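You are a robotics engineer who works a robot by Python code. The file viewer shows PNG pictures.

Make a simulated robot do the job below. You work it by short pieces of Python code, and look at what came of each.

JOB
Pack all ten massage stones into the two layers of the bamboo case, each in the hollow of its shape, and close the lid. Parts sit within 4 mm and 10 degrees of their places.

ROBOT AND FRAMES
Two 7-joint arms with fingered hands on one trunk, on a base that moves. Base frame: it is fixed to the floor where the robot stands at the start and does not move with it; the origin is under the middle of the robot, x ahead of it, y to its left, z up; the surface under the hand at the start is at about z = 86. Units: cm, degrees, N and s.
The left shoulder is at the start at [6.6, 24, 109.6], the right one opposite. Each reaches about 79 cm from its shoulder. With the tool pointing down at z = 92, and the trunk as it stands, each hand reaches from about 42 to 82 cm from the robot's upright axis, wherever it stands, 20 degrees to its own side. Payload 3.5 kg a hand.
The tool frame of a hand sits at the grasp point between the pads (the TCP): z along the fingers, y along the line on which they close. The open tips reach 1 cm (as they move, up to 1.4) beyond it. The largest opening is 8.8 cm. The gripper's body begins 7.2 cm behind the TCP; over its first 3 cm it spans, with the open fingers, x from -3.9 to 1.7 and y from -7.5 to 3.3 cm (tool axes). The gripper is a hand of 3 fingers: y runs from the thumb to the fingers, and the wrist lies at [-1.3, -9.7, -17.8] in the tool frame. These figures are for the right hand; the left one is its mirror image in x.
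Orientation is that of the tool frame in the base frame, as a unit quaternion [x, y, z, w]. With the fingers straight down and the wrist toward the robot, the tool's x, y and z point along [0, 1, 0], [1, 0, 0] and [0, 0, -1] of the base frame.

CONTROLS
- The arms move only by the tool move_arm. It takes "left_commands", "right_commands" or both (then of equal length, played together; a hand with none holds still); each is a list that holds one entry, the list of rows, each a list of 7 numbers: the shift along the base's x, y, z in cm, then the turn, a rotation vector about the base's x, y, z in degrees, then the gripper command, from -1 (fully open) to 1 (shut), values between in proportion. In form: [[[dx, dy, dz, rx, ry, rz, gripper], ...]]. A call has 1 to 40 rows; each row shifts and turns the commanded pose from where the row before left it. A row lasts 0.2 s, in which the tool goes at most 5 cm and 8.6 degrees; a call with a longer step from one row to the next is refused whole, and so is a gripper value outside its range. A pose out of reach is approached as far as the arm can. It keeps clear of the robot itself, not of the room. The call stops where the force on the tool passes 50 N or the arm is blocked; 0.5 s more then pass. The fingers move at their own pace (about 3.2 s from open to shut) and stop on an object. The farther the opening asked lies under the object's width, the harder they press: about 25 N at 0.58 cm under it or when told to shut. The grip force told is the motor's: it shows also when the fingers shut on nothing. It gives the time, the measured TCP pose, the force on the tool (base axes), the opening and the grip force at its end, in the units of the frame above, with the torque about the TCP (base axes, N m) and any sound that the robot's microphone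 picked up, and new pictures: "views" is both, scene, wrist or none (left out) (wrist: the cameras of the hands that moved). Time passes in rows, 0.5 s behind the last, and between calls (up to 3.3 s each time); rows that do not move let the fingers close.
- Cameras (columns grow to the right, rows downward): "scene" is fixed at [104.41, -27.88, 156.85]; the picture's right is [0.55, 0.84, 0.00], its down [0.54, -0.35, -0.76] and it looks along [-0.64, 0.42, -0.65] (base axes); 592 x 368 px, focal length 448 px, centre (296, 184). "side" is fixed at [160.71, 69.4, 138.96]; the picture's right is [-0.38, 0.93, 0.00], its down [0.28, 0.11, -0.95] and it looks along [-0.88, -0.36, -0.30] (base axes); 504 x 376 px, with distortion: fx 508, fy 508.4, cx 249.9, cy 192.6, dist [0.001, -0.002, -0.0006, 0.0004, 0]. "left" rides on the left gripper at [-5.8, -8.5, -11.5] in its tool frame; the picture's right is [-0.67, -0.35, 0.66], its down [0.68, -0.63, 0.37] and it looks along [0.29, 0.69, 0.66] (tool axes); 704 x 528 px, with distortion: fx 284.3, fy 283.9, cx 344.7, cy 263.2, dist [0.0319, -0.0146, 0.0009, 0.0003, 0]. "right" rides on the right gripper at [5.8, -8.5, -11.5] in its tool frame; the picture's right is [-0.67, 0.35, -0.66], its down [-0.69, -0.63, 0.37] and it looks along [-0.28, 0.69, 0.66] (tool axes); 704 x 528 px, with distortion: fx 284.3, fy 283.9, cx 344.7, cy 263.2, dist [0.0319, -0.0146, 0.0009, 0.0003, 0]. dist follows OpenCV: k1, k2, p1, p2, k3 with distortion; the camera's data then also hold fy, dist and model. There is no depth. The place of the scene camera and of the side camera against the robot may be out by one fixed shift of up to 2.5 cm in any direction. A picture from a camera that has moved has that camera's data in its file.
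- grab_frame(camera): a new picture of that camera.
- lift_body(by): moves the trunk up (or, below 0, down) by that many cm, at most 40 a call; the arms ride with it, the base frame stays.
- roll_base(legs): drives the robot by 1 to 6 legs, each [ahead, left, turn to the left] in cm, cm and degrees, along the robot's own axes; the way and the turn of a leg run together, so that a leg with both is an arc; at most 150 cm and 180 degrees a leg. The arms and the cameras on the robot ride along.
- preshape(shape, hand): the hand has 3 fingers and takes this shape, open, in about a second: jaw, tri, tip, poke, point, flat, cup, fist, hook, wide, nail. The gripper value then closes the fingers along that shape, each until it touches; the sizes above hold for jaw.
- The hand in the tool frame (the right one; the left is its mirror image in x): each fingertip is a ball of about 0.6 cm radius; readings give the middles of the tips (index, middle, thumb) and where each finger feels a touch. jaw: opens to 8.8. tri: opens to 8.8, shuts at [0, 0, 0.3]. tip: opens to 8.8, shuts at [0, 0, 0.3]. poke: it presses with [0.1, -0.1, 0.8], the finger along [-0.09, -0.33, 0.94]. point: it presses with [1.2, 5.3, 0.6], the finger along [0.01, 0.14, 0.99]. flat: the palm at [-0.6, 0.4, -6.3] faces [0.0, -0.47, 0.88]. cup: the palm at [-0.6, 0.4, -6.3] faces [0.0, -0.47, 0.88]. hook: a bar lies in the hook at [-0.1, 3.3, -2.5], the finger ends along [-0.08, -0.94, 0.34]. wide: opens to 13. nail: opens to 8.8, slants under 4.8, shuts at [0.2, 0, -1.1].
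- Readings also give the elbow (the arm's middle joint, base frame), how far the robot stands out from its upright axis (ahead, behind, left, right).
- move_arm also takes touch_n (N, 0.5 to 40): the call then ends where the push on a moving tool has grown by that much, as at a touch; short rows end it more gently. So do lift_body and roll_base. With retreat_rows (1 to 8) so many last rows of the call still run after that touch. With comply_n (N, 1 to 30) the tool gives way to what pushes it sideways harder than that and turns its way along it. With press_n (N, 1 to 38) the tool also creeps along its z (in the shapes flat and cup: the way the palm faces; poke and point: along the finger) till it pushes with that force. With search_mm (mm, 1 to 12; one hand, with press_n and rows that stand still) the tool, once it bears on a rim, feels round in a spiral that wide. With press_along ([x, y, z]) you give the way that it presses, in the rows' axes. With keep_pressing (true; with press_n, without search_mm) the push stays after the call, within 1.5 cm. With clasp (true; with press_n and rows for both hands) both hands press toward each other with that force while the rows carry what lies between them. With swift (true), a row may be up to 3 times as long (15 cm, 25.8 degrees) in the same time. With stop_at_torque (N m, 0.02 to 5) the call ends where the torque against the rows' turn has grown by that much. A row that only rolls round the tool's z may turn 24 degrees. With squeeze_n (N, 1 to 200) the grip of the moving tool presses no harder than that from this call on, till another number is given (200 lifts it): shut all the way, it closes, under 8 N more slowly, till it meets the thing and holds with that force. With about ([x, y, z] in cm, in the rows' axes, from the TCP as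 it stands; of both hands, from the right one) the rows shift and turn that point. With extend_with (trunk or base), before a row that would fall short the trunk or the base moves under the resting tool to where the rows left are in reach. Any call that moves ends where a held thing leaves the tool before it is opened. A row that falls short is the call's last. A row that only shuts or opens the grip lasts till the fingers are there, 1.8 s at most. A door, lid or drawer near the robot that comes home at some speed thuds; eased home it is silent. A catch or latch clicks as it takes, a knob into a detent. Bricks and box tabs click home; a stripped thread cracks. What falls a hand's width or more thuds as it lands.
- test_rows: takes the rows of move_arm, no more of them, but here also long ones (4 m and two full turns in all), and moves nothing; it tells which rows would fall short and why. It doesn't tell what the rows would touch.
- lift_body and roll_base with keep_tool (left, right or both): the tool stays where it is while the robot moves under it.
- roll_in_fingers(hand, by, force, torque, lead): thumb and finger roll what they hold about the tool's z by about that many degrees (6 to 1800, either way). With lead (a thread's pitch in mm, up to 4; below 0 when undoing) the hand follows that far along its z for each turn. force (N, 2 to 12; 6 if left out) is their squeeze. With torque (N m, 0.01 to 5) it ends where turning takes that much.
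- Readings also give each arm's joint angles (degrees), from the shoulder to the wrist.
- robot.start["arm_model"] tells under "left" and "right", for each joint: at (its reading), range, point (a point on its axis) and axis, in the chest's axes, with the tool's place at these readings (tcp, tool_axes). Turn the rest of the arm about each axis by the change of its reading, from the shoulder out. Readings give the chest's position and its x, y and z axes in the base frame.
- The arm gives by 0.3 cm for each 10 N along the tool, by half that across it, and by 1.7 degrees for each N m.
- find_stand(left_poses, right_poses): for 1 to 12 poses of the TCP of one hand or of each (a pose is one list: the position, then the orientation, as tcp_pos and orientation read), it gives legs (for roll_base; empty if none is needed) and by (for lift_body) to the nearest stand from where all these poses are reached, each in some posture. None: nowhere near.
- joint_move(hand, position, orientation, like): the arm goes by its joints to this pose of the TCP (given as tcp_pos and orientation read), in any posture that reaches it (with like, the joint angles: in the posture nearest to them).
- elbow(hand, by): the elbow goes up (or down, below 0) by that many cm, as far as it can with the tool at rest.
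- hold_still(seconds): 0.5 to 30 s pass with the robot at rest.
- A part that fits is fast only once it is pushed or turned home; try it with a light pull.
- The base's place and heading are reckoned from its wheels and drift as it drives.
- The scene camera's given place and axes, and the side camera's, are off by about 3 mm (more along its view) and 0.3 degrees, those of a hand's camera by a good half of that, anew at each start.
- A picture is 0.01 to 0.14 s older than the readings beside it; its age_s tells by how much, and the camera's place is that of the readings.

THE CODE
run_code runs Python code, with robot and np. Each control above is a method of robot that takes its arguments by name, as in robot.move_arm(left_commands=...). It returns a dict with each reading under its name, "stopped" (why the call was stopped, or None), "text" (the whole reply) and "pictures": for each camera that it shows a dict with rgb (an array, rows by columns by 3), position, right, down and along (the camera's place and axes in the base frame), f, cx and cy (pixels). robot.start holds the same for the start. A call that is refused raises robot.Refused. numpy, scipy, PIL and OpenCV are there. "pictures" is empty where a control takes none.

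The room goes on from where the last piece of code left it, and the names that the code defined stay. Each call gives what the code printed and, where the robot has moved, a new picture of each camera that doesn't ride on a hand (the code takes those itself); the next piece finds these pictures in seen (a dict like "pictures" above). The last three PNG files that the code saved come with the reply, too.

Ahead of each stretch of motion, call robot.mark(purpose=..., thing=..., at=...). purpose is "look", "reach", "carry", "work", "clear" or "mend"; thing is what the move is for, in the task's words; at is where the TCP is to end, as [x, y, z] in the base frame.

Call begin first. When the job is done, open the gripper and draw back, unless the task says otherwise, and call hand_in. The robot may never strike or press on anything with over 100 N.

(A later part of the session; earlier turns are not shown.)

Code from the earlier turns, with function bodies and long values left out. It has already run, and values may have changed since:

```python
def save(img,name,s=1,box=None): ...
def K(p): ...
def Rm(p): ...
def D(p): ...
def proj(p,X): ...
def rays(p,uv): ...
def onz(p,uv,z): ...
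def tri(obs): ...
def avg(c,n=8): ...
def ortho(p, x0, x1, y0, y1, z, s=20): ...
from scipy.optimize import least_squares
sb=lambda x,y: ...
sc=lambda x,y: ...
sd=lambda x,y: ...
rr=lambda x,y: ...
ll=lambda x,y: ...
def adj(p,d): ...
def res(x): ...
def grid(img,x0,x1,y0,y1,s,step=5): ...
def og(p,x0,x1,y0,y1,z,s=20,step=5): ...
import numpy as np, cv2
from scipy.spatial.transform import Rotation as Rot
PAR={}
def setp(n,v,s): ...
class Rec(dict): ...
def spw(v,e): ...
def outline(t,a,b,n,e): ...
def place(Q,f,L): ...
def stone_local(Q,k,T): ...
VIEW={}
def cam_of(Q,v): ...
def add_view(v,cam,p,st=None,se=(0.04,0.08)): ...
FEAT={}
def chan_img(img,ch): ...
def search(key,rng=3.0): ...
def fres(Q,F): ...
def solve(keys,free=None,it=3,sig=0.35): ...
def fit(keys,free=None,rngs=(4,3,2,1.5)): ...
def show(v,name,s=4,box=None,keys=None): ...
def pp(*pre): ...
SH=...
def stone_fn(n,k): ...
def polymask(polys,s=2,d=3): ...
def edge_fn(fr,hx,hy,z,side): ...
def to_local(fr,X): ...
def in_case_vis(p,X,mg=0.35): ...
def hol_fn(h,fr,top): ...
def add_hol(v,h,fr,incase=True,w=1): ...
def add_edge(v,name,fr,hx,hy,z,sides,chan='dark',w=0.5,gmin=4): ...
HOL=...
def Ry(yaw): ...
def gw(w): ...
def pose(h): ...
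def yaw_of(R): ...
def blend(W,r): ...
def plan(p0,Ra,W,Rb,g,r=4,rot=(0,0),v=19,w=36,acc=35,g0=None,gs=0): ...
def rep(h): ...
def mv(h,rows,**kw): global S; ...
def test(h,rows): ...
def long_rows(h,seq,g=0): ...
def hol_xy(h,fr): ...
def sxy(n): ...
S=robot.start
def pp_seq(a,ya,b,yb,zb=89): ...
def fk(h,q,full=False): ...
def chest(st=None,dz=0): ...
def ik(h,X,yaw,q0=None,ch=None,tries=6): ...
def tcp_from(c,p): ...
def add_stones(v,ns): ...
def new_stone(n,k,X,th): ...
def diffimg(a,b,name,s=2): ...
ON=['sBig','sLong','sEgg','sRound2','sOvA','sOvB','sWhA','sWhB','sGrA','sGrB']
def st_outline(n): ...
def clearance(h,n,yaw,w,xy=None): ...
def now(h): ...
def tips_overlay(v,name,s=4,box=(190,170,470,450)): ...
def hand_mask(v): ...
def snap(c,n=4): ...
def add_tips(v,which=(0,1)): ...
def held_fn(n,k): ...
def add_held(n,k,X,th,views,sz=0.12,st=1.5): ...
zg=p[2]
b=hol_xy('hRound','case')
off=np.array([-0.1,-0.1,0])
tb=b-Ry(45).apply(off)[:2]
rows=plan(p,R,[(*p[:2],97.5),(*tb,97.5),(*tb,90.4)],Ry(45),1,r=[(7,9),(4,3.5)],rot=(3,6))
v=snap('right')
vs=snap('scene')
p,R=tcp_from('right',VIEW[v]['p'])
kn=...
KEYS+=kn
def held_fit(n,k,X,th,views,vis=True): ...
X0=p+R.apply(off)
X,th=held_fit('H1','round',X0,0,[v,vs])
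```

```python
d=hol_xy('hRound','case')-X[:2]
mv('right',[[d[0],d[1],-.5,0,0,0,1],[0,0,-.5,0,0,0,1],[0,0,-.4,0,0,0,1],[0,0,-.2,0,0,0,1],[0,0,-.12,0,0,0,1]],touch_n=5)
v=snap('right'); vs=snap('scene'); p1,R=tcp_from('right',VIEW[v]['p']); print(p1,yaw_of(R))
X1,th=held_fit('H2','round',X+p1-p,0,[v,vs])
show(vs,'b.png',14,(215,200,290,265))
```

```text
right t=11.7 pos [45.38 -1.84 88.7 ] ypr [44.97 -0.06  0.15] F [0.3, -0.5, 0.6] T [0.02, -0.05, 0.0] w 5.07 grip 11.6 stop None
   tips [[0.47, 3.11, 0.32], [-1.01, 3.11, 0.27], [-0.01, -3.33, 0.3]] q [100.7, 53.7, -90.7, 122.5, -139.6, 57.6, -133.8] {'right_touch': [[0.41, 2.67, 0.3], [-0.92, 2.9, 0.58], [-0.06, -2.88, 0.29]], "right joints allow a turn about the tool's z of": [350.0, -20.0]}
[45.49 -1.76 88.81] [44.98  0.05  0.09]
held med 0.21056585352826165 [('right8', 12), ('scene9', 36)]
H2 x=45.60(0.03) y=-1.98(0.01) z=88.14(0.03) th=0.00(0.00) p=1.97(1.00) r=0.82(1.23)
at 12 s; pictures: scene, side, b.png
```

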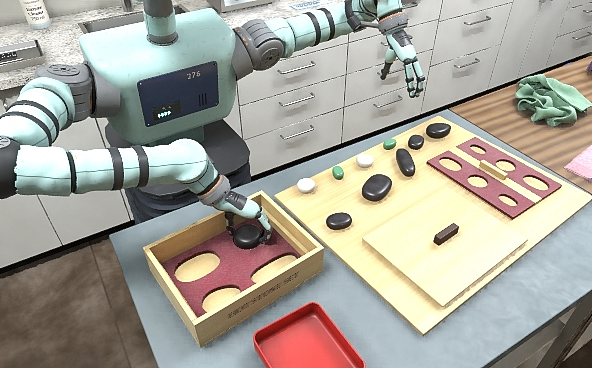

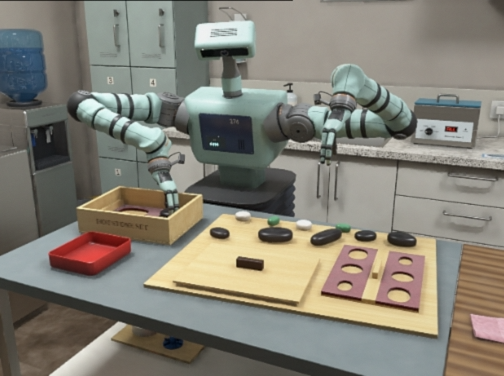

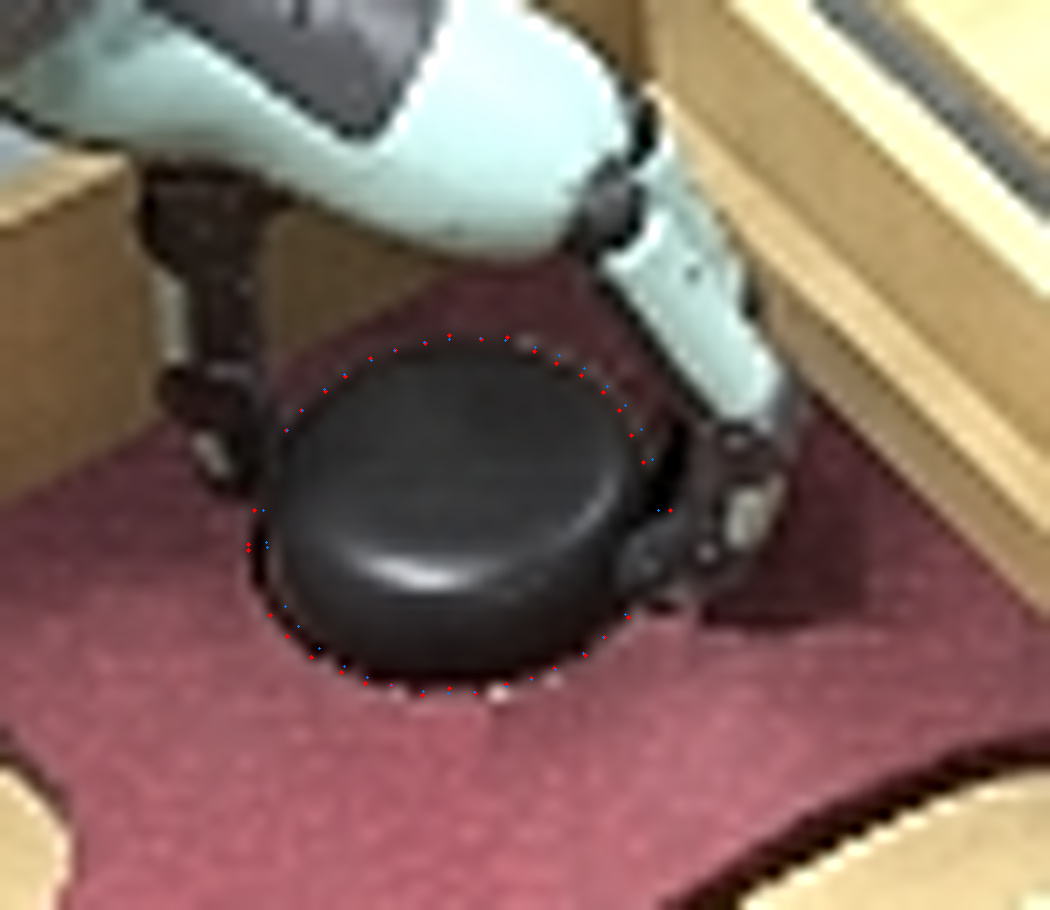

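```python
def tray_target(h): return place(PAR,'case',np.array([[PAR[h+'.x'],PAR[h+'.y'],0]]))[0,:2]
for h in HOL:
    if HOL[h][1]=='tray': print(h,tray_target(h))
def virt(seq,stand,mirror):
    o=[]
    for X,y in seq:
        d=Rot.from_euler('z',-stand[2],degrees=True).apply(np.array(X,float)-[stand[0],stand[1]+.3,0])+[0,.3,0]; y=y-stand[2]
        if mirror: d[1]=0.6-d[1]; y=-y
        o.append((d,y))
    return o
JOBS={'big':(sxy('sBig'),22.5,hol_xy('hBig','case'),4,88.7),'long':(sxy('sLong'),61,hol_xy('hLong','case'),4,88.7),'egg':(sxy('sEgg'),-12,hol_xy('hEgg','case'),4,88.7),
'tray':((59.5,57.3),91.5,(50.9,-7.5),4,92),'grA':(sxy('sGrA'),69,tray_target('hGr2'),4,92),'grB':(sxy('sGrB'),7,tray_target('hGr1'),4,92),
'ovA':(sxy('sOvA'),-17.5,tray_target('hOv2'),4,92),'ovB':(sxy('sOvB'),31,tray_target('hOv1'),4,92),'whA':(sxy('sWhA'),-30,tray_target('hWh2'),-30,92),'whB':(sxy('sWhB'),-20,tray_target('hWh1'),-20,92),'lid':((68.3,31.5),3,(50.9,-7.5),4,95)}
def test_stand(stand,h='right',jobs=None):
    for n,j in JOBS.items():
        if jobs and n not in jobs: continue
        p,R=pose(h)
        seq=[((*p[:2],max(98,p[2])),yaw_of(R)[0])]+virt(pp_seq(*j),stand,h=='right')
        print(stand,n,robot.test_rows(**{h+'_commands':[long_rows(h,seq)]})['text'].split('\n')[0][:230])
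test_stand((0,0,0))
p,R=pose('right')
test('right',long_rows('right',[((*p[:2],98),45)]+pp_seq(*JOBS['big'])))
```

```text
hOv1 [44.94  0.24]
hWh1 [45.55 -7.95]
hGr1 [ 46.18 -16.15]
hGr2 [55.56  1.  ]
hWh2 [56.2  -7.16]
hOv2 [ 56.78 -15.35]
(0, 0, 0) big every row is in reach
(0, 0, 0) long every row is in reach
(0, 0, 0) egg right hand would fall short: row 2, 3, 4, 5 (row 2: joint 7 at its end (1 is at the shoulder); short by 31.5 cm and 17.0 degrees; another posture of the arm reaches the last pose; with extend_with the robot looks for a place from 
(0, 0, 0) tray every row is in reach
(0, 0, 0) grA every row is in reach
(0, 0, 0) grB right hand would fall short: row 5, 6, 7 (row 5: joint 2 at its end (1 is at the shoulder); short by 30.5 cm and 1.0 degrees; another posture of the arm reaches the last pose; with extend_with the robot looks for a place from whic
(0, 0, 0) ovA every row is in reach
(0, 0, 0) ovB every row is in reach
(0, 0, 0) whA right hand would fall short: row 2, 3, 4 (row 2: joint 4, 7 at its end (1 is at the shoulder); short by 0.9 cm and 1.0 degrees; another posture of the arm reaches the last pose; with extend_with the robot looks for a place from wh
(0, 0, 0) whB every row is in reach
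(0, 0, 0) lid every row is in reach
right hand would fall short: row 2, 3, 4, 5 (row 2: the arm would meet the robot's body; short by 5.8 cm and 4.0 degrees; another posture of the arm reaches the last pose; with extend_with the robot looks for a place from which the rows are in reach)
right fingertips at the last pose, as now bent (base frame): [[49.7, -12.9, 97.6], [49.8, -14.4, 97.6], [43.4, -13.8, 97.6]]
at 12 s; pictures: scene, side
```

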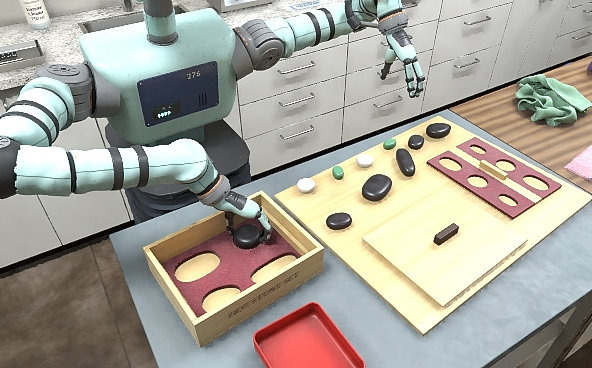

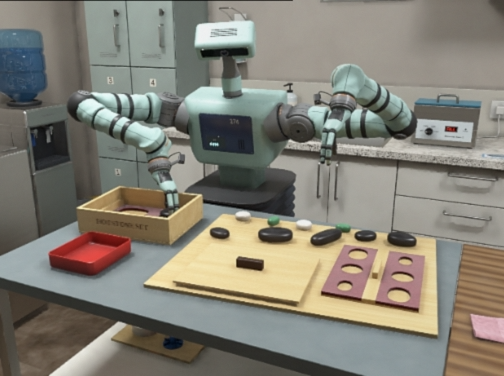

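```python
cab=onz(cam_of(PAR,'right0'),[(410,400),(380,500)],0); print(cab)
assert cab[:,1].max()<-68
robot.mark(purpose='clear',thing='round black massage stone',at=[46,-40,102])
mv('right',[[0,0,0,0,0,0,gw(6.7)]])
p,R=now('right')
rows=plan(p,R,[(*p[:2],100),(46,-40,102)],Ry(20),gw(6.7),r=[(6.5,12)],rot=(6,0))
test('right',rows)
mv('right',rows)
ON.remove('sRound2')
vs=snap('scene'); save(VIEW[vs]['p']['rgb'],'b.png',7,(130,180,340,355))
test_stand((0,0,0),'left')
```

```text
[[ 120.48 -135.04    0.  ]
 [  64.4  -127.5     0.  ]]
right t=13.0 pos [45.37 -1.86 88.72] ypr [44.97 -0.11  0.04] F [0.3, -0.7, 3.0] T [0.03, -0.09, -0.05] w 6.93 grip 0.0 stop None
   tips [[0.47, 4.03, 0.28], [-0.85, 4.18, 0.36], [0.07, -4.14, 0.26]] q [100.7, 53.7, -90.7, 122.5, -139.6, 57.6, -133.8] {'left_mean force': [-0.13, -0.1, 0.35], 'right_mean force': [0.23, -0.5, 1.64], 'right_touch': [None, [-0.82, 4.3, 1.07], None], "right joints allow a turn about the tool's z of": [350.0, -20.0]}
right hand would fall short: row 12, 13, 14, 15, 16 (row 12: joint 7 at its end (1 is at the shoulder); short by 3.6 cm and 2.0 degrees; another posture of the arm reaches the last pose; with extend_with the robot looks for a place from which the rows are in reach)
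right fingertips at the last pose, as now bent (base frame): [[49.6, -38.1, 101.5], [50.2, -39.3, 101.4], [42.1, -41.3, 101.5]]
right t=16.7 pos [ 45.9  -28.09 101.37] ypr [26.09  0.06  0.1 ] F [0.4, -0.5, -0.3] T [-0.02, -0.03, -0.03] w 6.79 grip 0.0 stop None
   tips [[0.55, 3.94, 0.36], [-0.85, 4.07, 0.34], [0.07, -4.14, 0.26]] q [115.1, 104.7, -96.1, 127.6, -101.5, 57.8, -172.1] {'right hand out of reach, approached as far as the arm can': 'row 11 (row 11: joint 7 at its end (1 is at the shoulder); short by 0.5 cm and 0.0 degrees)', "right joints allow a turn about the tool's z of": [360.0, 0.0]}
(0, 0, 0) big every row is in reach
(0, 0, 0) long every row is in reach
(0, 0, 0) egg every row is in reach
(0, 0, 0) tray every row is in reach
(0, 0, 0) grA left hand would fall short: row 2, 3, 4, 5, 6, 7 (row 2: joint 2, 7 at its end (1 is at the shoulder); short by 0.6 cm and 2.0 degrees; another posture of the arm reaches the last pose; with extend_with the robot looks for a place
(0, 0, 0) grB left hand would fall short: row 5, 6, 7 (row 5: joint 2 at its end (1 is at the shoulder); short by 30.2 cm and 1.0 degrees; another posture of the arm reaches the last pose; with extend_with the robot looks for a place from which
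(0, 0, 0) ovA every row is in reach
(0, 0, 0) ovB every row is in reach
(0, 0, 0) whA left hand would fall short: row 5, 6, 7 (row 5: joint 2 at its end (1 is at the shoulder); short by 20.0 cm and 0.0 degrees; another posture of the arm reaches the last pose; with extend_with the robot looks for a place from which
(0, 0, 0) whB every row is in reach
(0, 0, 0) lid every row is in reach
at 17 s; pictures: scene, side, b.png
```

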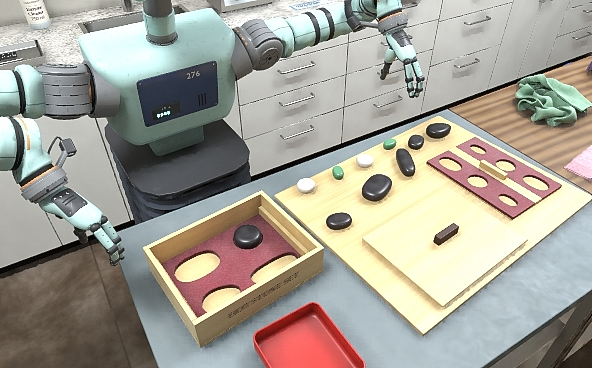

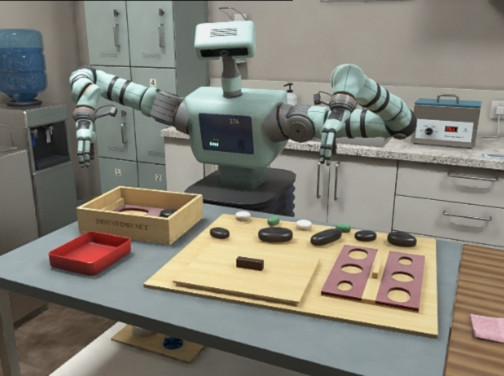

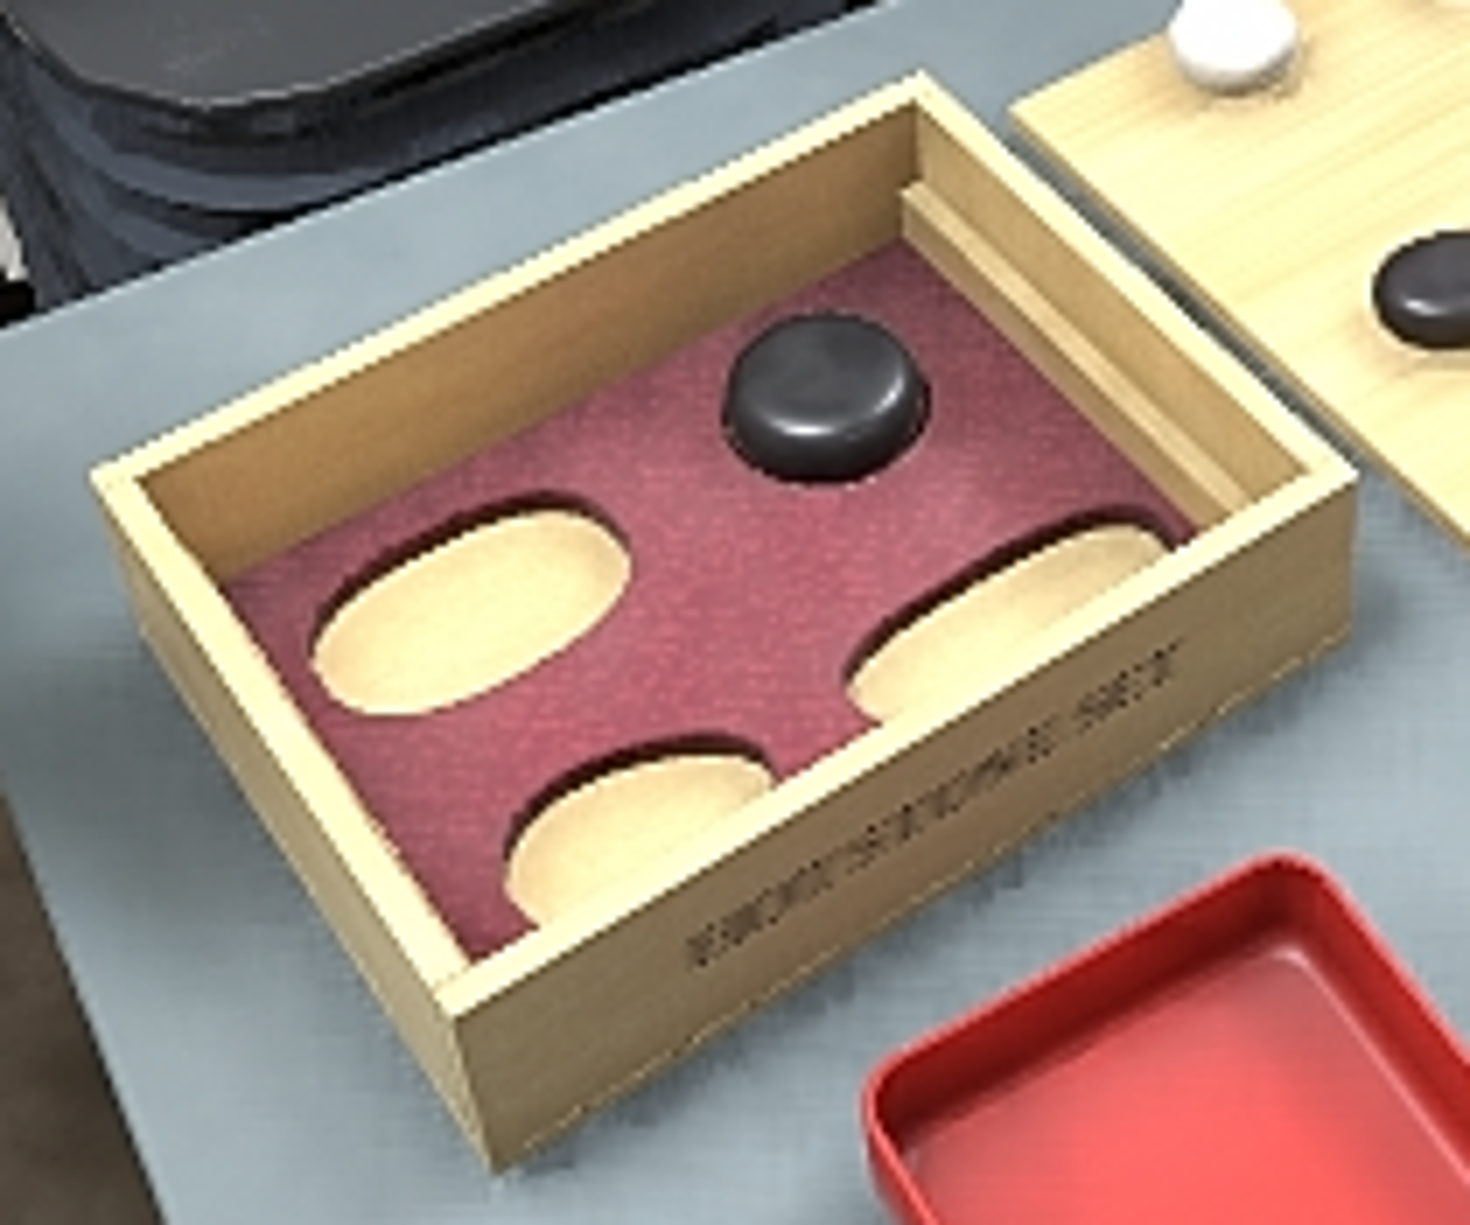

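```python
def tool_ortho(vs,vh,xo,s=60):
    c=VIEW[vh]['cam']; t,R=tcp_from(c,VIEW[vh]['p']); p=cam_of(PAR,vs)
    ys=-8+(np.arange(16*s)+.5)/s; zs=-12+(np.arange(15*s)+.5)/s; Y,Z=np.meshgrid(ys,zs)
    uv=proj(p,t+R.apply(np.c_[np.full(Y.size,xo),Y.ravel(),Z.ravel()])).astype(np.float32)
    im=cv2.remap(np.clip(255*(p['rgb']/255)**.7,0,255).astype(np.uint8),uv[:,0].reshape(Y.shape),uv[:,1].reshape(Y.shape),cv2.INTER_CUBIC)
    for y in range(-8,8): cv2.line(im,((y+8)*s,0),((y+8)*s,15*s),(0,160,255),1); cv2.putText(im,str(y),((y+8)*s+2,12),0,.45,(0,0,255))
    for z in range(-12,3): cv2.line(im,(0,(z+12)*s),(16*s,(z+12)*s),(0,160,255),1); cv2.putText(im,str(z),(2,(z+12)*s-2),0,.45,(0,0,255))
    return im
save(tool_ortho('scene7','right6',0),'a.png'); save(tool_ortho('scene2','right1',0),'b.png')
vr=snap('right'); save(VIEW[vr]['p']['rgb'],'c.png',1.5)
```

```text
at 17 s; pictures: a.png, b.png, c.png
```

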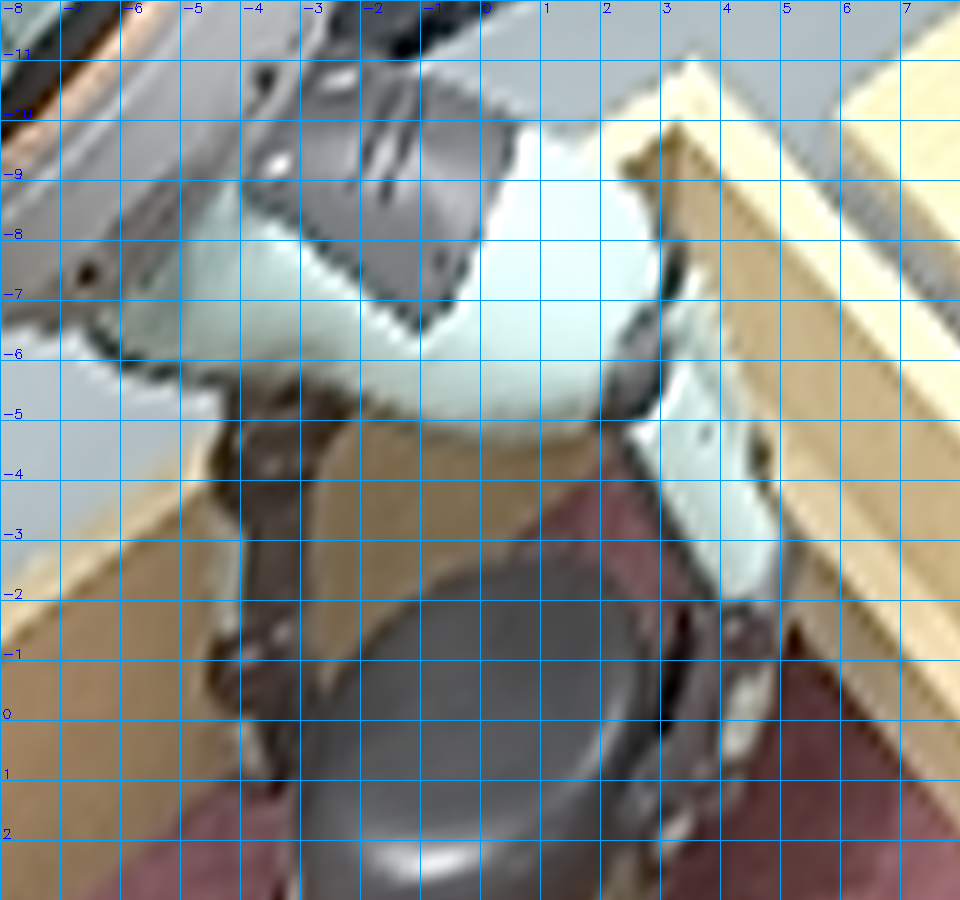

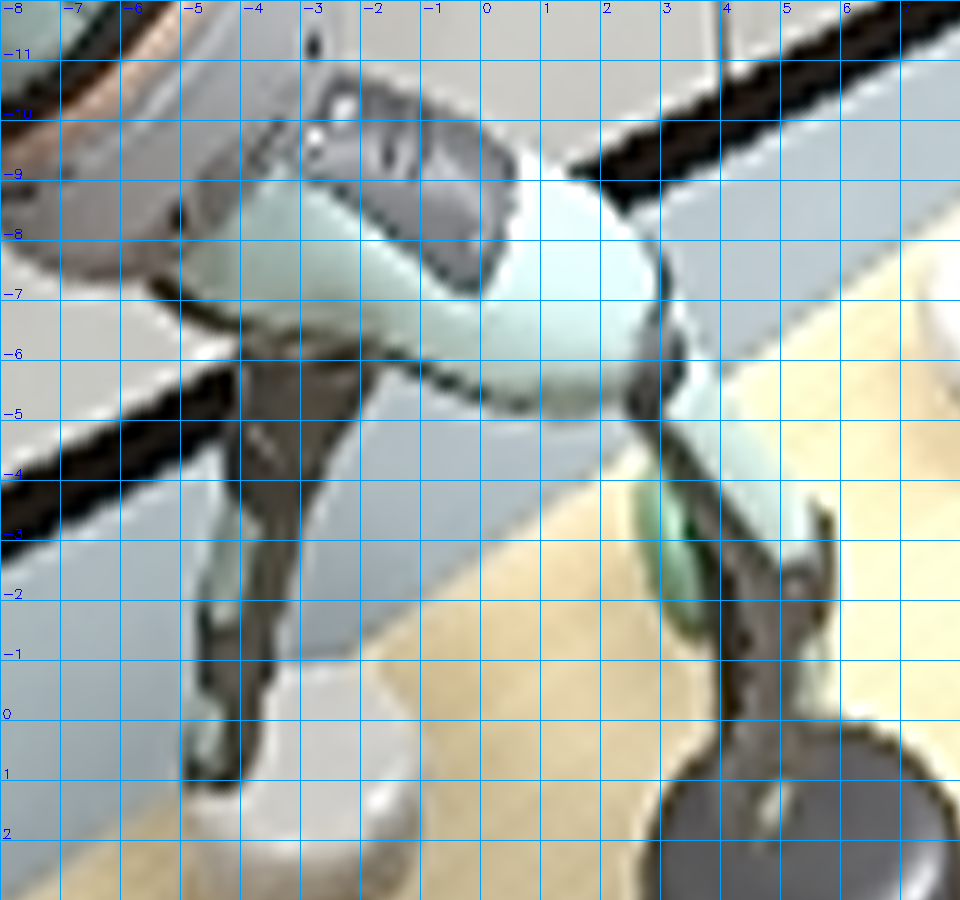

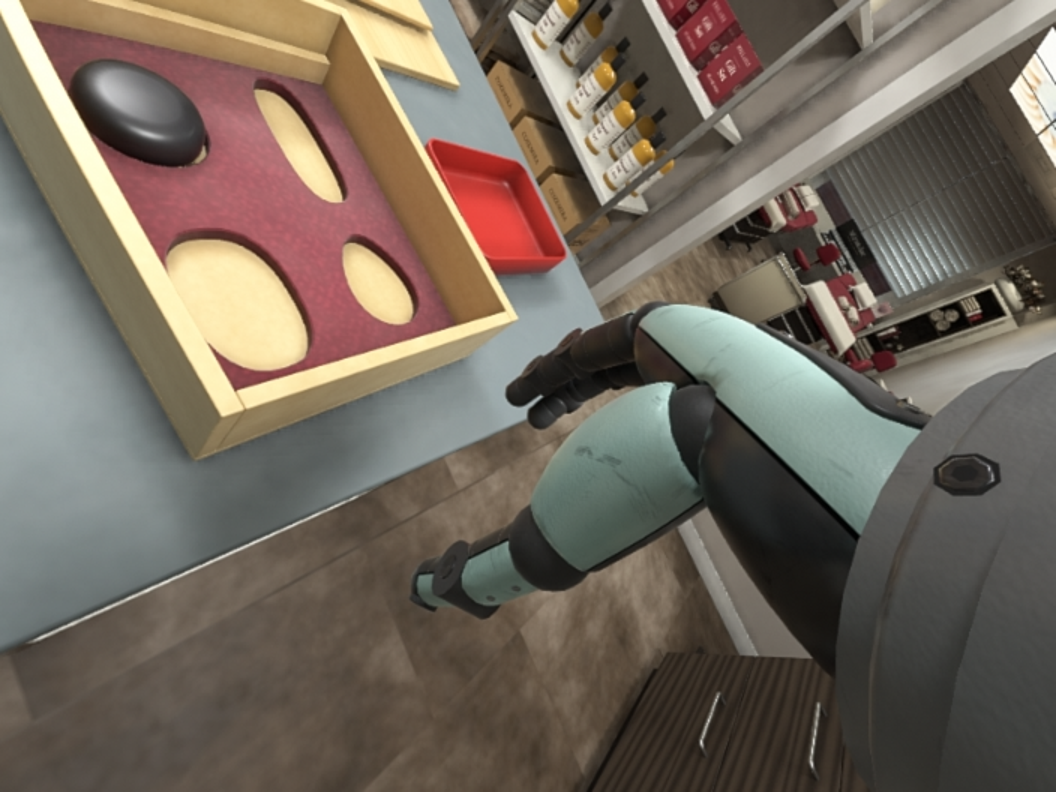

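```python
def case_feats(v,hols,edgesO=('-x','+x'),edgesI=('-x','+x','-y')):
    o=[]
    for hh in hols: o+=add_hol(v,hh,'case')
    return o+add_edge(v,'caseO','case','case.ox','case.oy','case.top',edgesO)+add_edge(v,'caseI','case','case.ix','case.iy','case.top',edgesI)
kn=case_feats(vr,['hBig','hEgg','hLong'])
print(fit(kn,lambda n:n.startswith(vr+'.'),(4,3,2))); pp(vr)
KEYS+=kn+add_tips(vr)
print(fit(KEYS,None,(1.5,))); pp(vr,'right','board','case','sBig')
def go(h,rows,**kw):
    t=robot.test_rows(**{h+'_commands':[rows]})['text']
    if not t.startswith('every row'): raise RuntimeError(t)
    return mv(h,rows,**kw)
def fl(x): return [float(round(q,2)) for q in x]
def grasp_xy(h,n,yaw,off): return sxy(n)-Ry(yaw).apply([off[0],off[1],0])[:2]
h='left'; n='sBig'; yaw=PAR[n+'.th']-90; off=(0.1,-0.08); a=grasp_xy(h,n,yaw,off)
print(clearance(h,n,yaw,7.2))
robot.mark(purpose='reach',thing='big oval massage stone',at=fl([*a,89.0]))
p,R=now(h)
go(h,plan(p,R,[(*a,98),(*a,91.6)],Ry(yaw),gw(7.2),r=[(9,5.5)],rot=(0,2)))
v=snap(h); vs=snap('scene'); save(VIEW[v]['p']['rgb'],'a.png',1.5)
```

```text
0.10994815778323151
right11 e0=0.05(0.01) e1=-0.04(0.01) e2=0.04(0.02) e3=-0.13(0.04) e4=-0.04(0.04) e5=-0.08(0.03)
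0.10233936192343845
right11 e0=0.02(0.03) e1=-0.01(0.03) e2=0.01(0.03) e3=-0.05(0.05) e4=0.01(0.06) e5=-0.04(0.05)
right d0=-0.01(0.02) d1=0.20(0.02) d2=0.43(0.09) d3=-0.03(0.06) d4=0.22(0.05) d5=-0.24(0.05) bias=-0.14(0.04)
board z=87.00(0.07)
case x=50.86(0.07) y=-7.49(0.03) th=4.09(0.06) top=93.05(0.07) ox=10.38(0.01) oy=13.39(0.02) ix=9.52(0.01) iy=12.51(0.02) foam=87.70(0.07) dep=0.91(0.02) clr=0.16(0.01)
sBig x=48.62(0.07) y=30.30(0.04) th=112.48(0.22)
(3.93, 'sGrA')
left t=19.5 pos [48.57 30.22 91.57] ypr [22.59 -0.13  0.22] F [0.1, 0.2, -0.6] T [-0.02, -0.02, 0.0] w 7.12 grip 0.1 stop None
   tips [[-0.49, 4.19, 0.3], [0.88, 4.15, 0.38], [-0.01, -4.15, 0.22]] q [-40.1, 138.6, 39.2, 122.4, 78.9, -60.6, 119.6] {"left joints allow a turn about the tool's z of": [40.0, -50.0]}
at 20 s; pictures: scene, side, a.png
```

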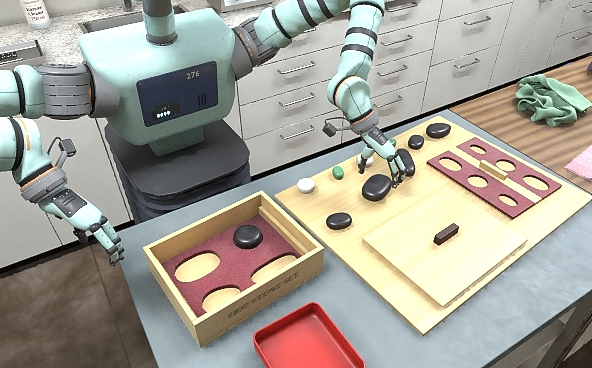

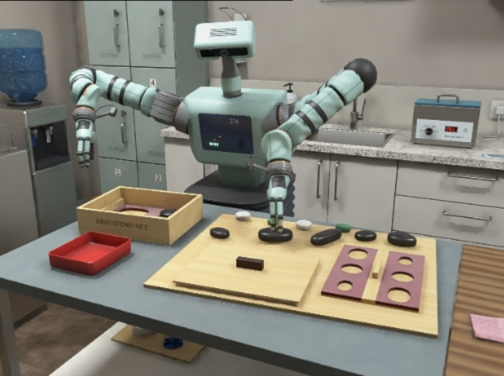

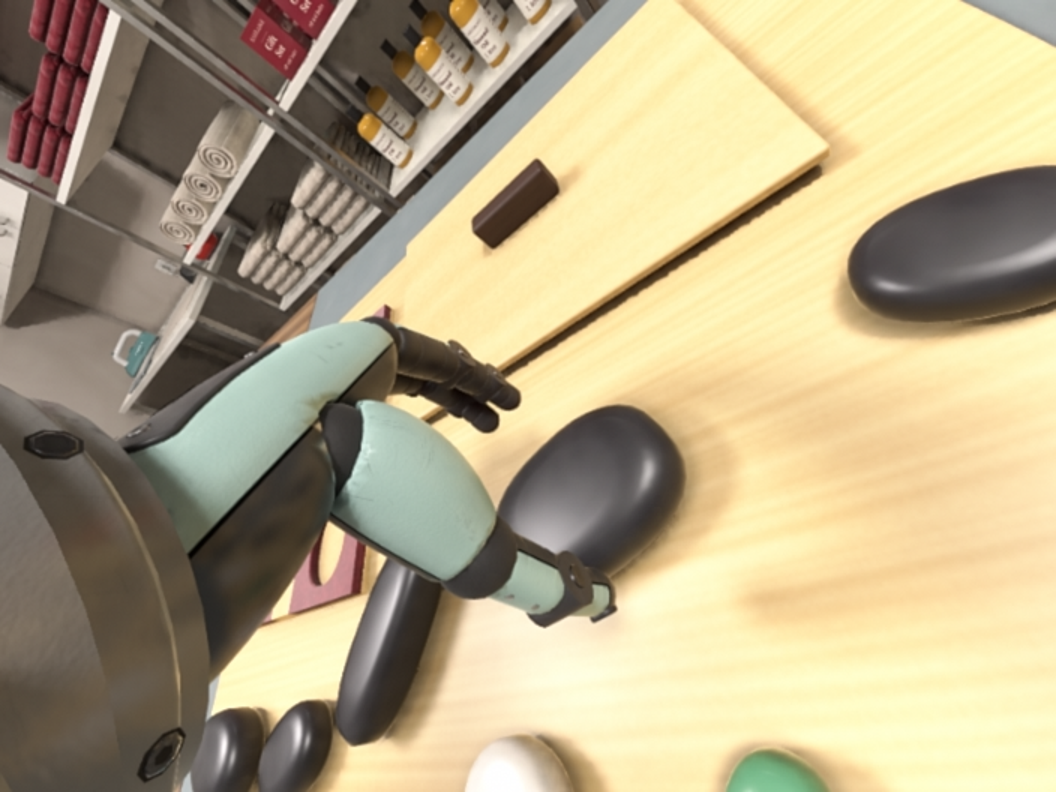

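```python
def absorb(v,kn,tips=True):
    print('view fit',fit(kn,lambda n:n.startswith(v+'.'),(5,3,2))); pp(v)
    print([(k[1],round(FEAT[k]['med'],2),len(FEAT[k]['m'][0])) for k in kn if FEAT[k]['m'] is not None])
    if tips: kn=kn+add_tips(v,(0,1) if S[VIEW[v]['cam']+'_shape']=='jaw' else (0,))
    for k in kn: search(k,2)
    KEYS.extend(kn); solve(KEYS,None,it=2)
    for k in kn: search(k,1.5)
    solve(KEYS,None,it=2); pp(v,VIEW[v]['cam'],'board','case')
absorb(v,add_stones(v,['sBig','sOvA','sLong','sOvB','sGrA']))
pp('sBig')
p,R=now('left'); print(p,yaw_of(R),S['left_elbow'])
b=hol_xy('hBig','case')
for mid in (None,(53,15,98),(58,15,98)):
    seq=[((*a,89),22.5),((*a,97.5),22.5)]+([(mid,12)] if mid else [])+[((*b,97.5),4),((*b,88.7),4)]
    test('left',long_rows('left',seq))
```

```text
view fit 0.2499598917397991
left12 e0=-0.11(0.01) e1=-0.01(0.00) e2=-0.03(0.00) e3=0.19(0.02) e4=-0.04(0.07) e5=0.24(0.02)
[('sBig', 0.16, 105), ('sOvA', 0.17, 116), ('sLong', 0.21, 112), ('sOvB', 0.34, 55), ('sGrA', 0.42, 42)]
left12 e0=-0.05(0.03) e1=-0.00(0.03) e2=-0.01(0.03) e3=0.06(0.06) e4=-0.02(0.07) e5=0.10(0.06)
left d0=0.20(0.03) d1=-0.15(0.03) d2=0.02(0.07) d3=0.03(0.08) d4=-0.06(0.07) d5=0.09(0.07) bias=-0.24(0.04)
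board z=86.97(0.06)
case x=50.90(0.06) y=-7.49(0.03) th=4.06(0.06) top=93.03(0.06) ox=10.39(0.01) oy=13.39(0.02) ix=9.53(0.01) iy=12.51(0.02) foam=87.68(0.06) dep=0.91(0.02) clr=0.15(0.01)
sBig x=48.68(0.06) y=30.31(0.04) th=112.38(0.20)
[48.72 30.12 91.66] [22.29 -0.15  0.19] [21.87, 44.26, 125.88]
left hand would fall short: row 3, 4 (row 3: joint 1, 2 at its end (1 is at the shoulder); short by 30.6 cm and 12.0 degrees; another posture of the arm reaches the last pose; with extend_with the robot looks for a place from which the rows are in reach)
left fingertips at the last pose, as now bent (base frame): [[50.8, -13.8, 88.4], [50.7, -12.4, 88.4], [42.4, -13.9, 88.5]]
left hand would fall short: row 3, 4, 5 (row 3: joint 1, 2 at its end (1 is at the shoulder); short by 3.7 cm and 2.0 degrees; another posture of the arm reaches the last pose; with extend_with the robot looks for a place from which the rows are in reach)
left fingertips at the last pose, as now bent (base frame): [[50.8, -13.8, 88.4], [50.7, -12.4, 88.4], [42.4, -13.9, 88.5]]
left hand would fall short: row 3, 4, 5 (row 3: joint 1, 2 at its end (1 is at the shoulder); short by 6.5 cm and 4.0 degrees; another posture of the arm reaches the last pose; with extend_with the robot looks for a place from which the rows are in reach)
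left fingertips at the last pose, as now bent (base frame): [[50.8, -13.8, 88.4], [50.7, -12.4, 88.4], [42.4, -13.9, 88.5]]
at 20 s; pictures: scene, side
```

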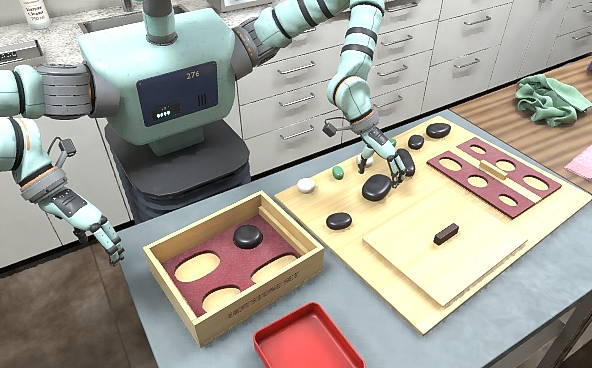

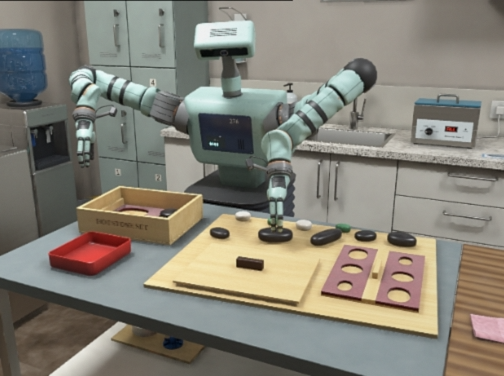

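```python
def fkw(h,q):
    cp,cR=chest(); p,R,pts=fk(h,q,True); return cR@p+cp,Rot.from_matrix(cR@R),[cR@t+cp for t in pts]
def ik_near(h,X,yaw,q0,wq=0.002):
    cp,cR=chest(); Xc=cR.T@(np.array(X)-cp); Rc=cR.T@Ry(yaw).as_matrix(); q0=np.array(q0,float)
    def f(q):
        p,R=fk(h,q); return np.r_[p-Xc,Rot.from_matrix(R@Rc.T).as_rotvec(degrees=True)*.5,wq*(q-q0)]
    s=least_squares(f,q0,max_nfev=100); return s.x,np.linalg.norm(s.fun[:6])
qa,e=ik_near('left',(*a,99),22.4,S['left_joint angles']); print(qa,e,fkw('left',qa)[2][3])
for g in ([113,23,-86,96,128,-63,138],[85,20,-60,100,100,-70,120],[60,20,-45,100,80,-80,110]):
    qb,e=ik_near('left',(*b,101),4,g); print(qb,e,fkw('left',qb)[2][3])
    for t in np.linspace(0,1,11):
        X_,R_,pts=fkw('left',qa+(qb-qa)*t); print('  ',X_,yaw_of(R_),pts[3])
```

```text
[-30.07 133.36  42.28 120.11  96.06 -68.53 106.71] 0.0005061969337128399 [ 18.81  45.11 126.97]
[136.53  17.9  -97.46  89.06 113.41 -87.26 130.26] 0.0002776315786972385 [ 33.29  13.94 127.91]
   [48.72 30.23 99.  ] [22.4 -0.  -0. ] [ 18.81  45.11 126.97]
   [ 49.49  37.48 102.7 ] [ 36.77  -1.66 -10.5 ] [ 13.99  48.82 124.78]
   [ 49.84  41.32 102.97] [ 46.12   3.61 -22.  ] [ 11.72  51.69 120.09]
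   [ 51.42  40.64 101.  ] [ 48.37  12.89 -31.79] [ 12.76  53.1  114.42]
   [54.23 35.12 98.87] [ 43.6   22.42 -39.4 ] [ 16.94  52.55 109.49]
   [56.78 25.57 98.18] [ 33.72  29.28 -44.41] [ 23.23  49.75 106.77]
   [57.28 13.91 99.06] [ 22.27  32.08 -45.17] [ 30.01  44.76 107.08]
   [ 55.04   2.55 100.41] [ 12.97  30.75 -39.92] [ 35.5   37.97 110.41]
   [ 51.07  -6.35 101.01] [  7.58  25.35 -28.92] [ 38.25  30.04 115.93]
   [ 47.61 -11.69 100.7 ] [  5.28  15.28 -14.66] [ 37.49  21.77 122.26]
   [ 46.57 -13.67 101.  ] [ 4.  0. -0.] [ 33.29  13.94 127.91]
[ 122.56   17.75  -81.42   89.04  108.34 -107.69  136.68] 0.0007768134471234693 [ 36.65  15.48 121.95]
   [48.72 30.23 99.  ] [22.4 -0.  -0. ] [ 18.81  45.11 126.97]
   [ 49.43  37.87 102.74] [37.06 -2.5  -8.99] [ 14.11  48.82 124.72]
   [ 49.46  42.47 103.05] [ 47.54   1.69 -18.89] [ 11.7   51.68 120.1 ]
   [ 50.54  42.95 100.85] [ 51.83  10.11 -27.01] [ 12.29  53.18 114.39]
   [53.04 38.86 98.07] [ 49.73  19.4  -32.83] [ 15.86  52.84 109.08]
   [55.93 30.7  96.45] [ 42.47  26.7  -36.43] [ 21.62  50.4  105.54]
   [57.55 19.9  96.65] [ 32.44  30.18 -37.11] [ 28.26  45.85 104.63]
   [56.78  8.45 98.09] [ 22.59  29.21 -33.54] [ 34.23  39.48 106.57]
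   [53.73 -1.66 99.63] [ 14.8   23.8  -25.31] [ 38.12  31.82 110.85]
   [ 49.75  -9.14 100.51] [  9.04  14.04 -13.59] [ 39.01  23.57 116.41]
   [ 46.57 -13.67 101.  ] [ 4.  0. -0.] [ 36.65  15.48 121.95]
[ 112.83   15.11  -70.14   88.86  106.   -123.03  140.87] 0.001332826410956107 [ 37.98  15.58 117.08]
   [48.72 30.23 99.  ] [22.4 -0.  -0. ] [ 18.81  45.11 126.97]
   [ 49.33  38.21 102.74] [37.42 -2.92 -8.07] [ 14.13  48.89 124.58]
   [ 49.09  43.32 102.98] [ 48.65   0.75 -16.96] [ 11.63  51.77 119.86]
   [ 49.79  44.49 100.54] [ 54.14   8.77 -23.99] [ 11.97  53.28 113.99]
   [51.99 41.21 97.28] [ 53.56  17.95 -28.64] [ 15.2   52.98 108.35]
   [54.93 33.83 95.01] [ 47.82  25.48 -31.23] [ 20.66  50.61 104.23]
   [57.09 23.55 94.66] [ 38.69  29.4  -31.6 ] [ 27.17  46.15 102.53]
   [57.18 12.13 96.  ] [ 28.6   28.75 -28.8 ] [ 33.31  39.84 103.56]
   [54.86  1.37 98.05] [ 19.45  23.41 -22.22] [ 37.71  32.19 106.97]
   [50.87 -7.41 99.83] [ 11.57  13.66 -12.32] [ 39.4   23.86 111.88]
   [ 46.57 -13.67 101.  ] [ 4.  0. -0.] [ 37.98  15.58 117.08]
at 20 s; pictures: none, as the robot has not moved
```

```python
import time, itertools
def ok_rows(h,rows): return robot.test_rows(**{h+'_commands':[rows]})['text'].split('\n')[0]
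t0=time.time(); cand=[]
for X,Y,Z,yw in itertools.product((36,39,42,45),(26,31,36,40),(98,104),(22,4,-15)):
    W=np.array([(*a,92),(X,Y,Z),(*b,98)]); c=np.linalg.norm(np.diff(W,axis=0),axis=1).sum()+0.15*(abs(22-yw)+abs(yw-4)); cand.append((c,X,Y,Z,yw))
cand.sort(); good=[]
for c,X,Y,Z,yw in cand:
    seq=[((*a,89),22.4),((*a,92),22.4),((X,Y,Z),yw),((*b,98),4),((*b,88.7),4)]
    t=ok_rows('left',long_rows('left',seq))
    if t.startswith('every'): good.append((c,X,Y,Z,yw)); print(good[-1])
    if time.time()-t0>100 or len(good)>8: break
print(time.time()-t0, c, cand[0][0], cand[-1][0])
```

```text
49.0764377117157 83.45674791011034 50.63327983591816 83.45674791011034
at 20 s; pictures: scene, side
```

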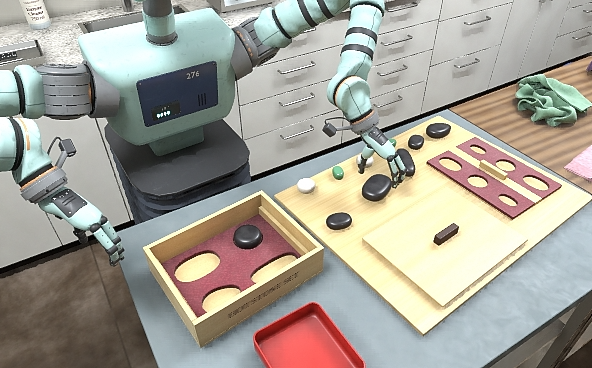

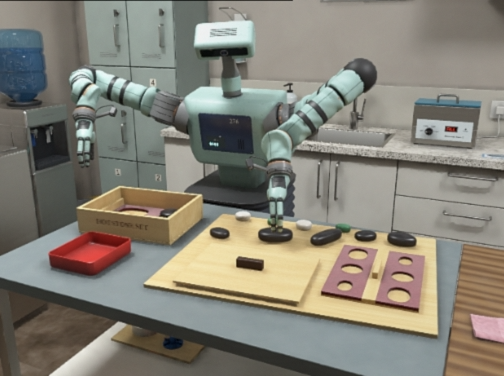

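```python
def selfmotion(h,X,yaw,q0,sgn,n=40,step=8):
    q,_=ik_near(h,X,yaw,q0); prev=None; out=[]
    for i in range(n):
        p0,R0_=fk(h,q); J=[]
        for j in range(7):
            qq=q.copy(); qq[j]+=.01; p1,R1=fk(h,qq); J.append(np.r_[p1-p0,Rot.from_matrix(R1@R0_.T).as_rotvec(degrees=True)]/.01)
        nv=np.linalg.svd(np.array(J).T)[2][-1]
        nv=nv*sgn if prev is None else nv*np.sign(nv@prev); prev=nv
        q,e=ik_near(h,X,yaw,q+nv*step); out.append(q)
    return out
for sg in (1,-1):
    for q in selfmotion('left',(*a,91.6),22.4,S['left_joint angles'],sg,14,12): print(q.round(0),fkw('left',q)[2][3])
    print()
test_stand((0,0,0),'left',['egg','long'])
for via in [[((40,41,107.5),0)],[((40,41,107.5),0),((52,35,100),0)],[((40,41,100),0),((52,35,98),-10)],[((40,50,98),0),((52,35,98),0)]]:
    print(via,ok_rows('left',long_rows('left',[((*a,98),22.4)]+via+[((*b,98),4),((*b,88.7),4)]))[:150])
```

```text
[-35. 143.  32. 121.  78. -54. 120.] [ 22.25  42.04 127.55]
[-30. 148.  24. 122.  77. -48. 121.] [ 22.55  39.93 129.29]
[-27. 153.  18. 122.  75. -41. 124.] [ 22.9   37.41 130.9 ]
[-24. 159.  13. 122.  72. -34. 128.] [ 23.26  34.64 132.2 ]
[-23. 165.   8. 122.  67. -28. 133.] [ 23.61  31.88 133.1 ]
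[-22. 170.   5. 122.  61. -22. 139.] [ 23.91  29.43 133.59]
[-22. 174.   2. 122.  54. -19. 146.] [ 24.16  27.46 133.81]
[-22. 177.   1. 122.  47. -16. 154.] [ 24.34  25.93 133.86]
[-22. 180.  -1. 122.  39. -14. 163.] [ 24.49  24.73 133.83]
[-22. 182.  -2. 122.  31. -13. 171.] [ 24.6   23.75 133.76]
[-22. 184.  -3. 122.  23. -12. 180.] [ 24.7   22.91 133.67]
[-22. 185.  -4. 122.  15. -11. 189.] [ 24.79  22.16 133.56]
[-22. 187.  -5. 122.   7. -11. 197.] [ 24.87  21.46 133.44]
[-22. 188.  -6. 122.  -1. -11. 206.] [ 24.95  20.78 133.3 ]

[-47. 136.  47. 121.  80. -64. 117.] [ 21.78  45.   124.22]
[-54. 134.  56. 120.  80. -68. 116.] [ 21.59  45.99 122.75]
[-62. 132.  64. 120.  80. -72. 115.] [ 21.43  46.75 121.41]
[-70. 131.  73. 120.  80. -75. 115.] [ 21.29  47.36 120.15]
[-77. 130.  81. 120.  79. -78. 114.] [ 21.15  47.85 118.94]
[-85. 130.  90. 120.  79. -81. 113.] [ 21.02  48.26 117.75]
[-93. 130.  99. 120.  79. -83. 113.] [ 20.89  48.6  116.53]
[-101.  131.  107.  120.   78.  -86.  112.] [ 20.76  48.88 115.26]
[-108.  132.  116.  120.   78.  -90.  111.] [ 20.62  49.1  113.87]
[-116.  134.  124.  120.   78.  -93.  111.] [ 20.47  49.24 112.31]
[-123.  136.  133.  121.   77.  -97.  110.] [ 20.31  49.26 110.53]
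[-130.  139.  141.  121.   77. -101.  109.] [ 20.13  49.11 108.43]
[-136.  143.  149.  121.   77. -106.  107.] [ 19.94  48.69 105.98]
[-140.  148.  156.  122.   77. -112.  106.] [ 19.77  47.88 103.19]

(0, 0, 0) long left hand would fall short: row 5, 6, 7 (row 5: joint 1, 2 at its end (1 is at the shoulder); short by 23.1 cm and 29.0 degrees; another posture of the arm reaches the last pose; with extend_with the robot looks for a place from w
(0, 0, 0) egg every row is in reach
[((40, 41, 107.5), 0)] left hand would fall short: row 3, 4 (row 3: joint 2 at its end (1 is at the shoulder); short by 26.3 cm and 2.0 degrees; another posture of the arm r
[((40, 41, 107.5), 0), ((52, 35, 100), 0)] every row is in reach
[((40, 41, 100), 0), ((52, 35, 98), -10)] every row is in reach
[((40, 50, 98), 0), ((52, 35, 98), 0)] every row is in reach
at 20 s; pictures: scene, side
```

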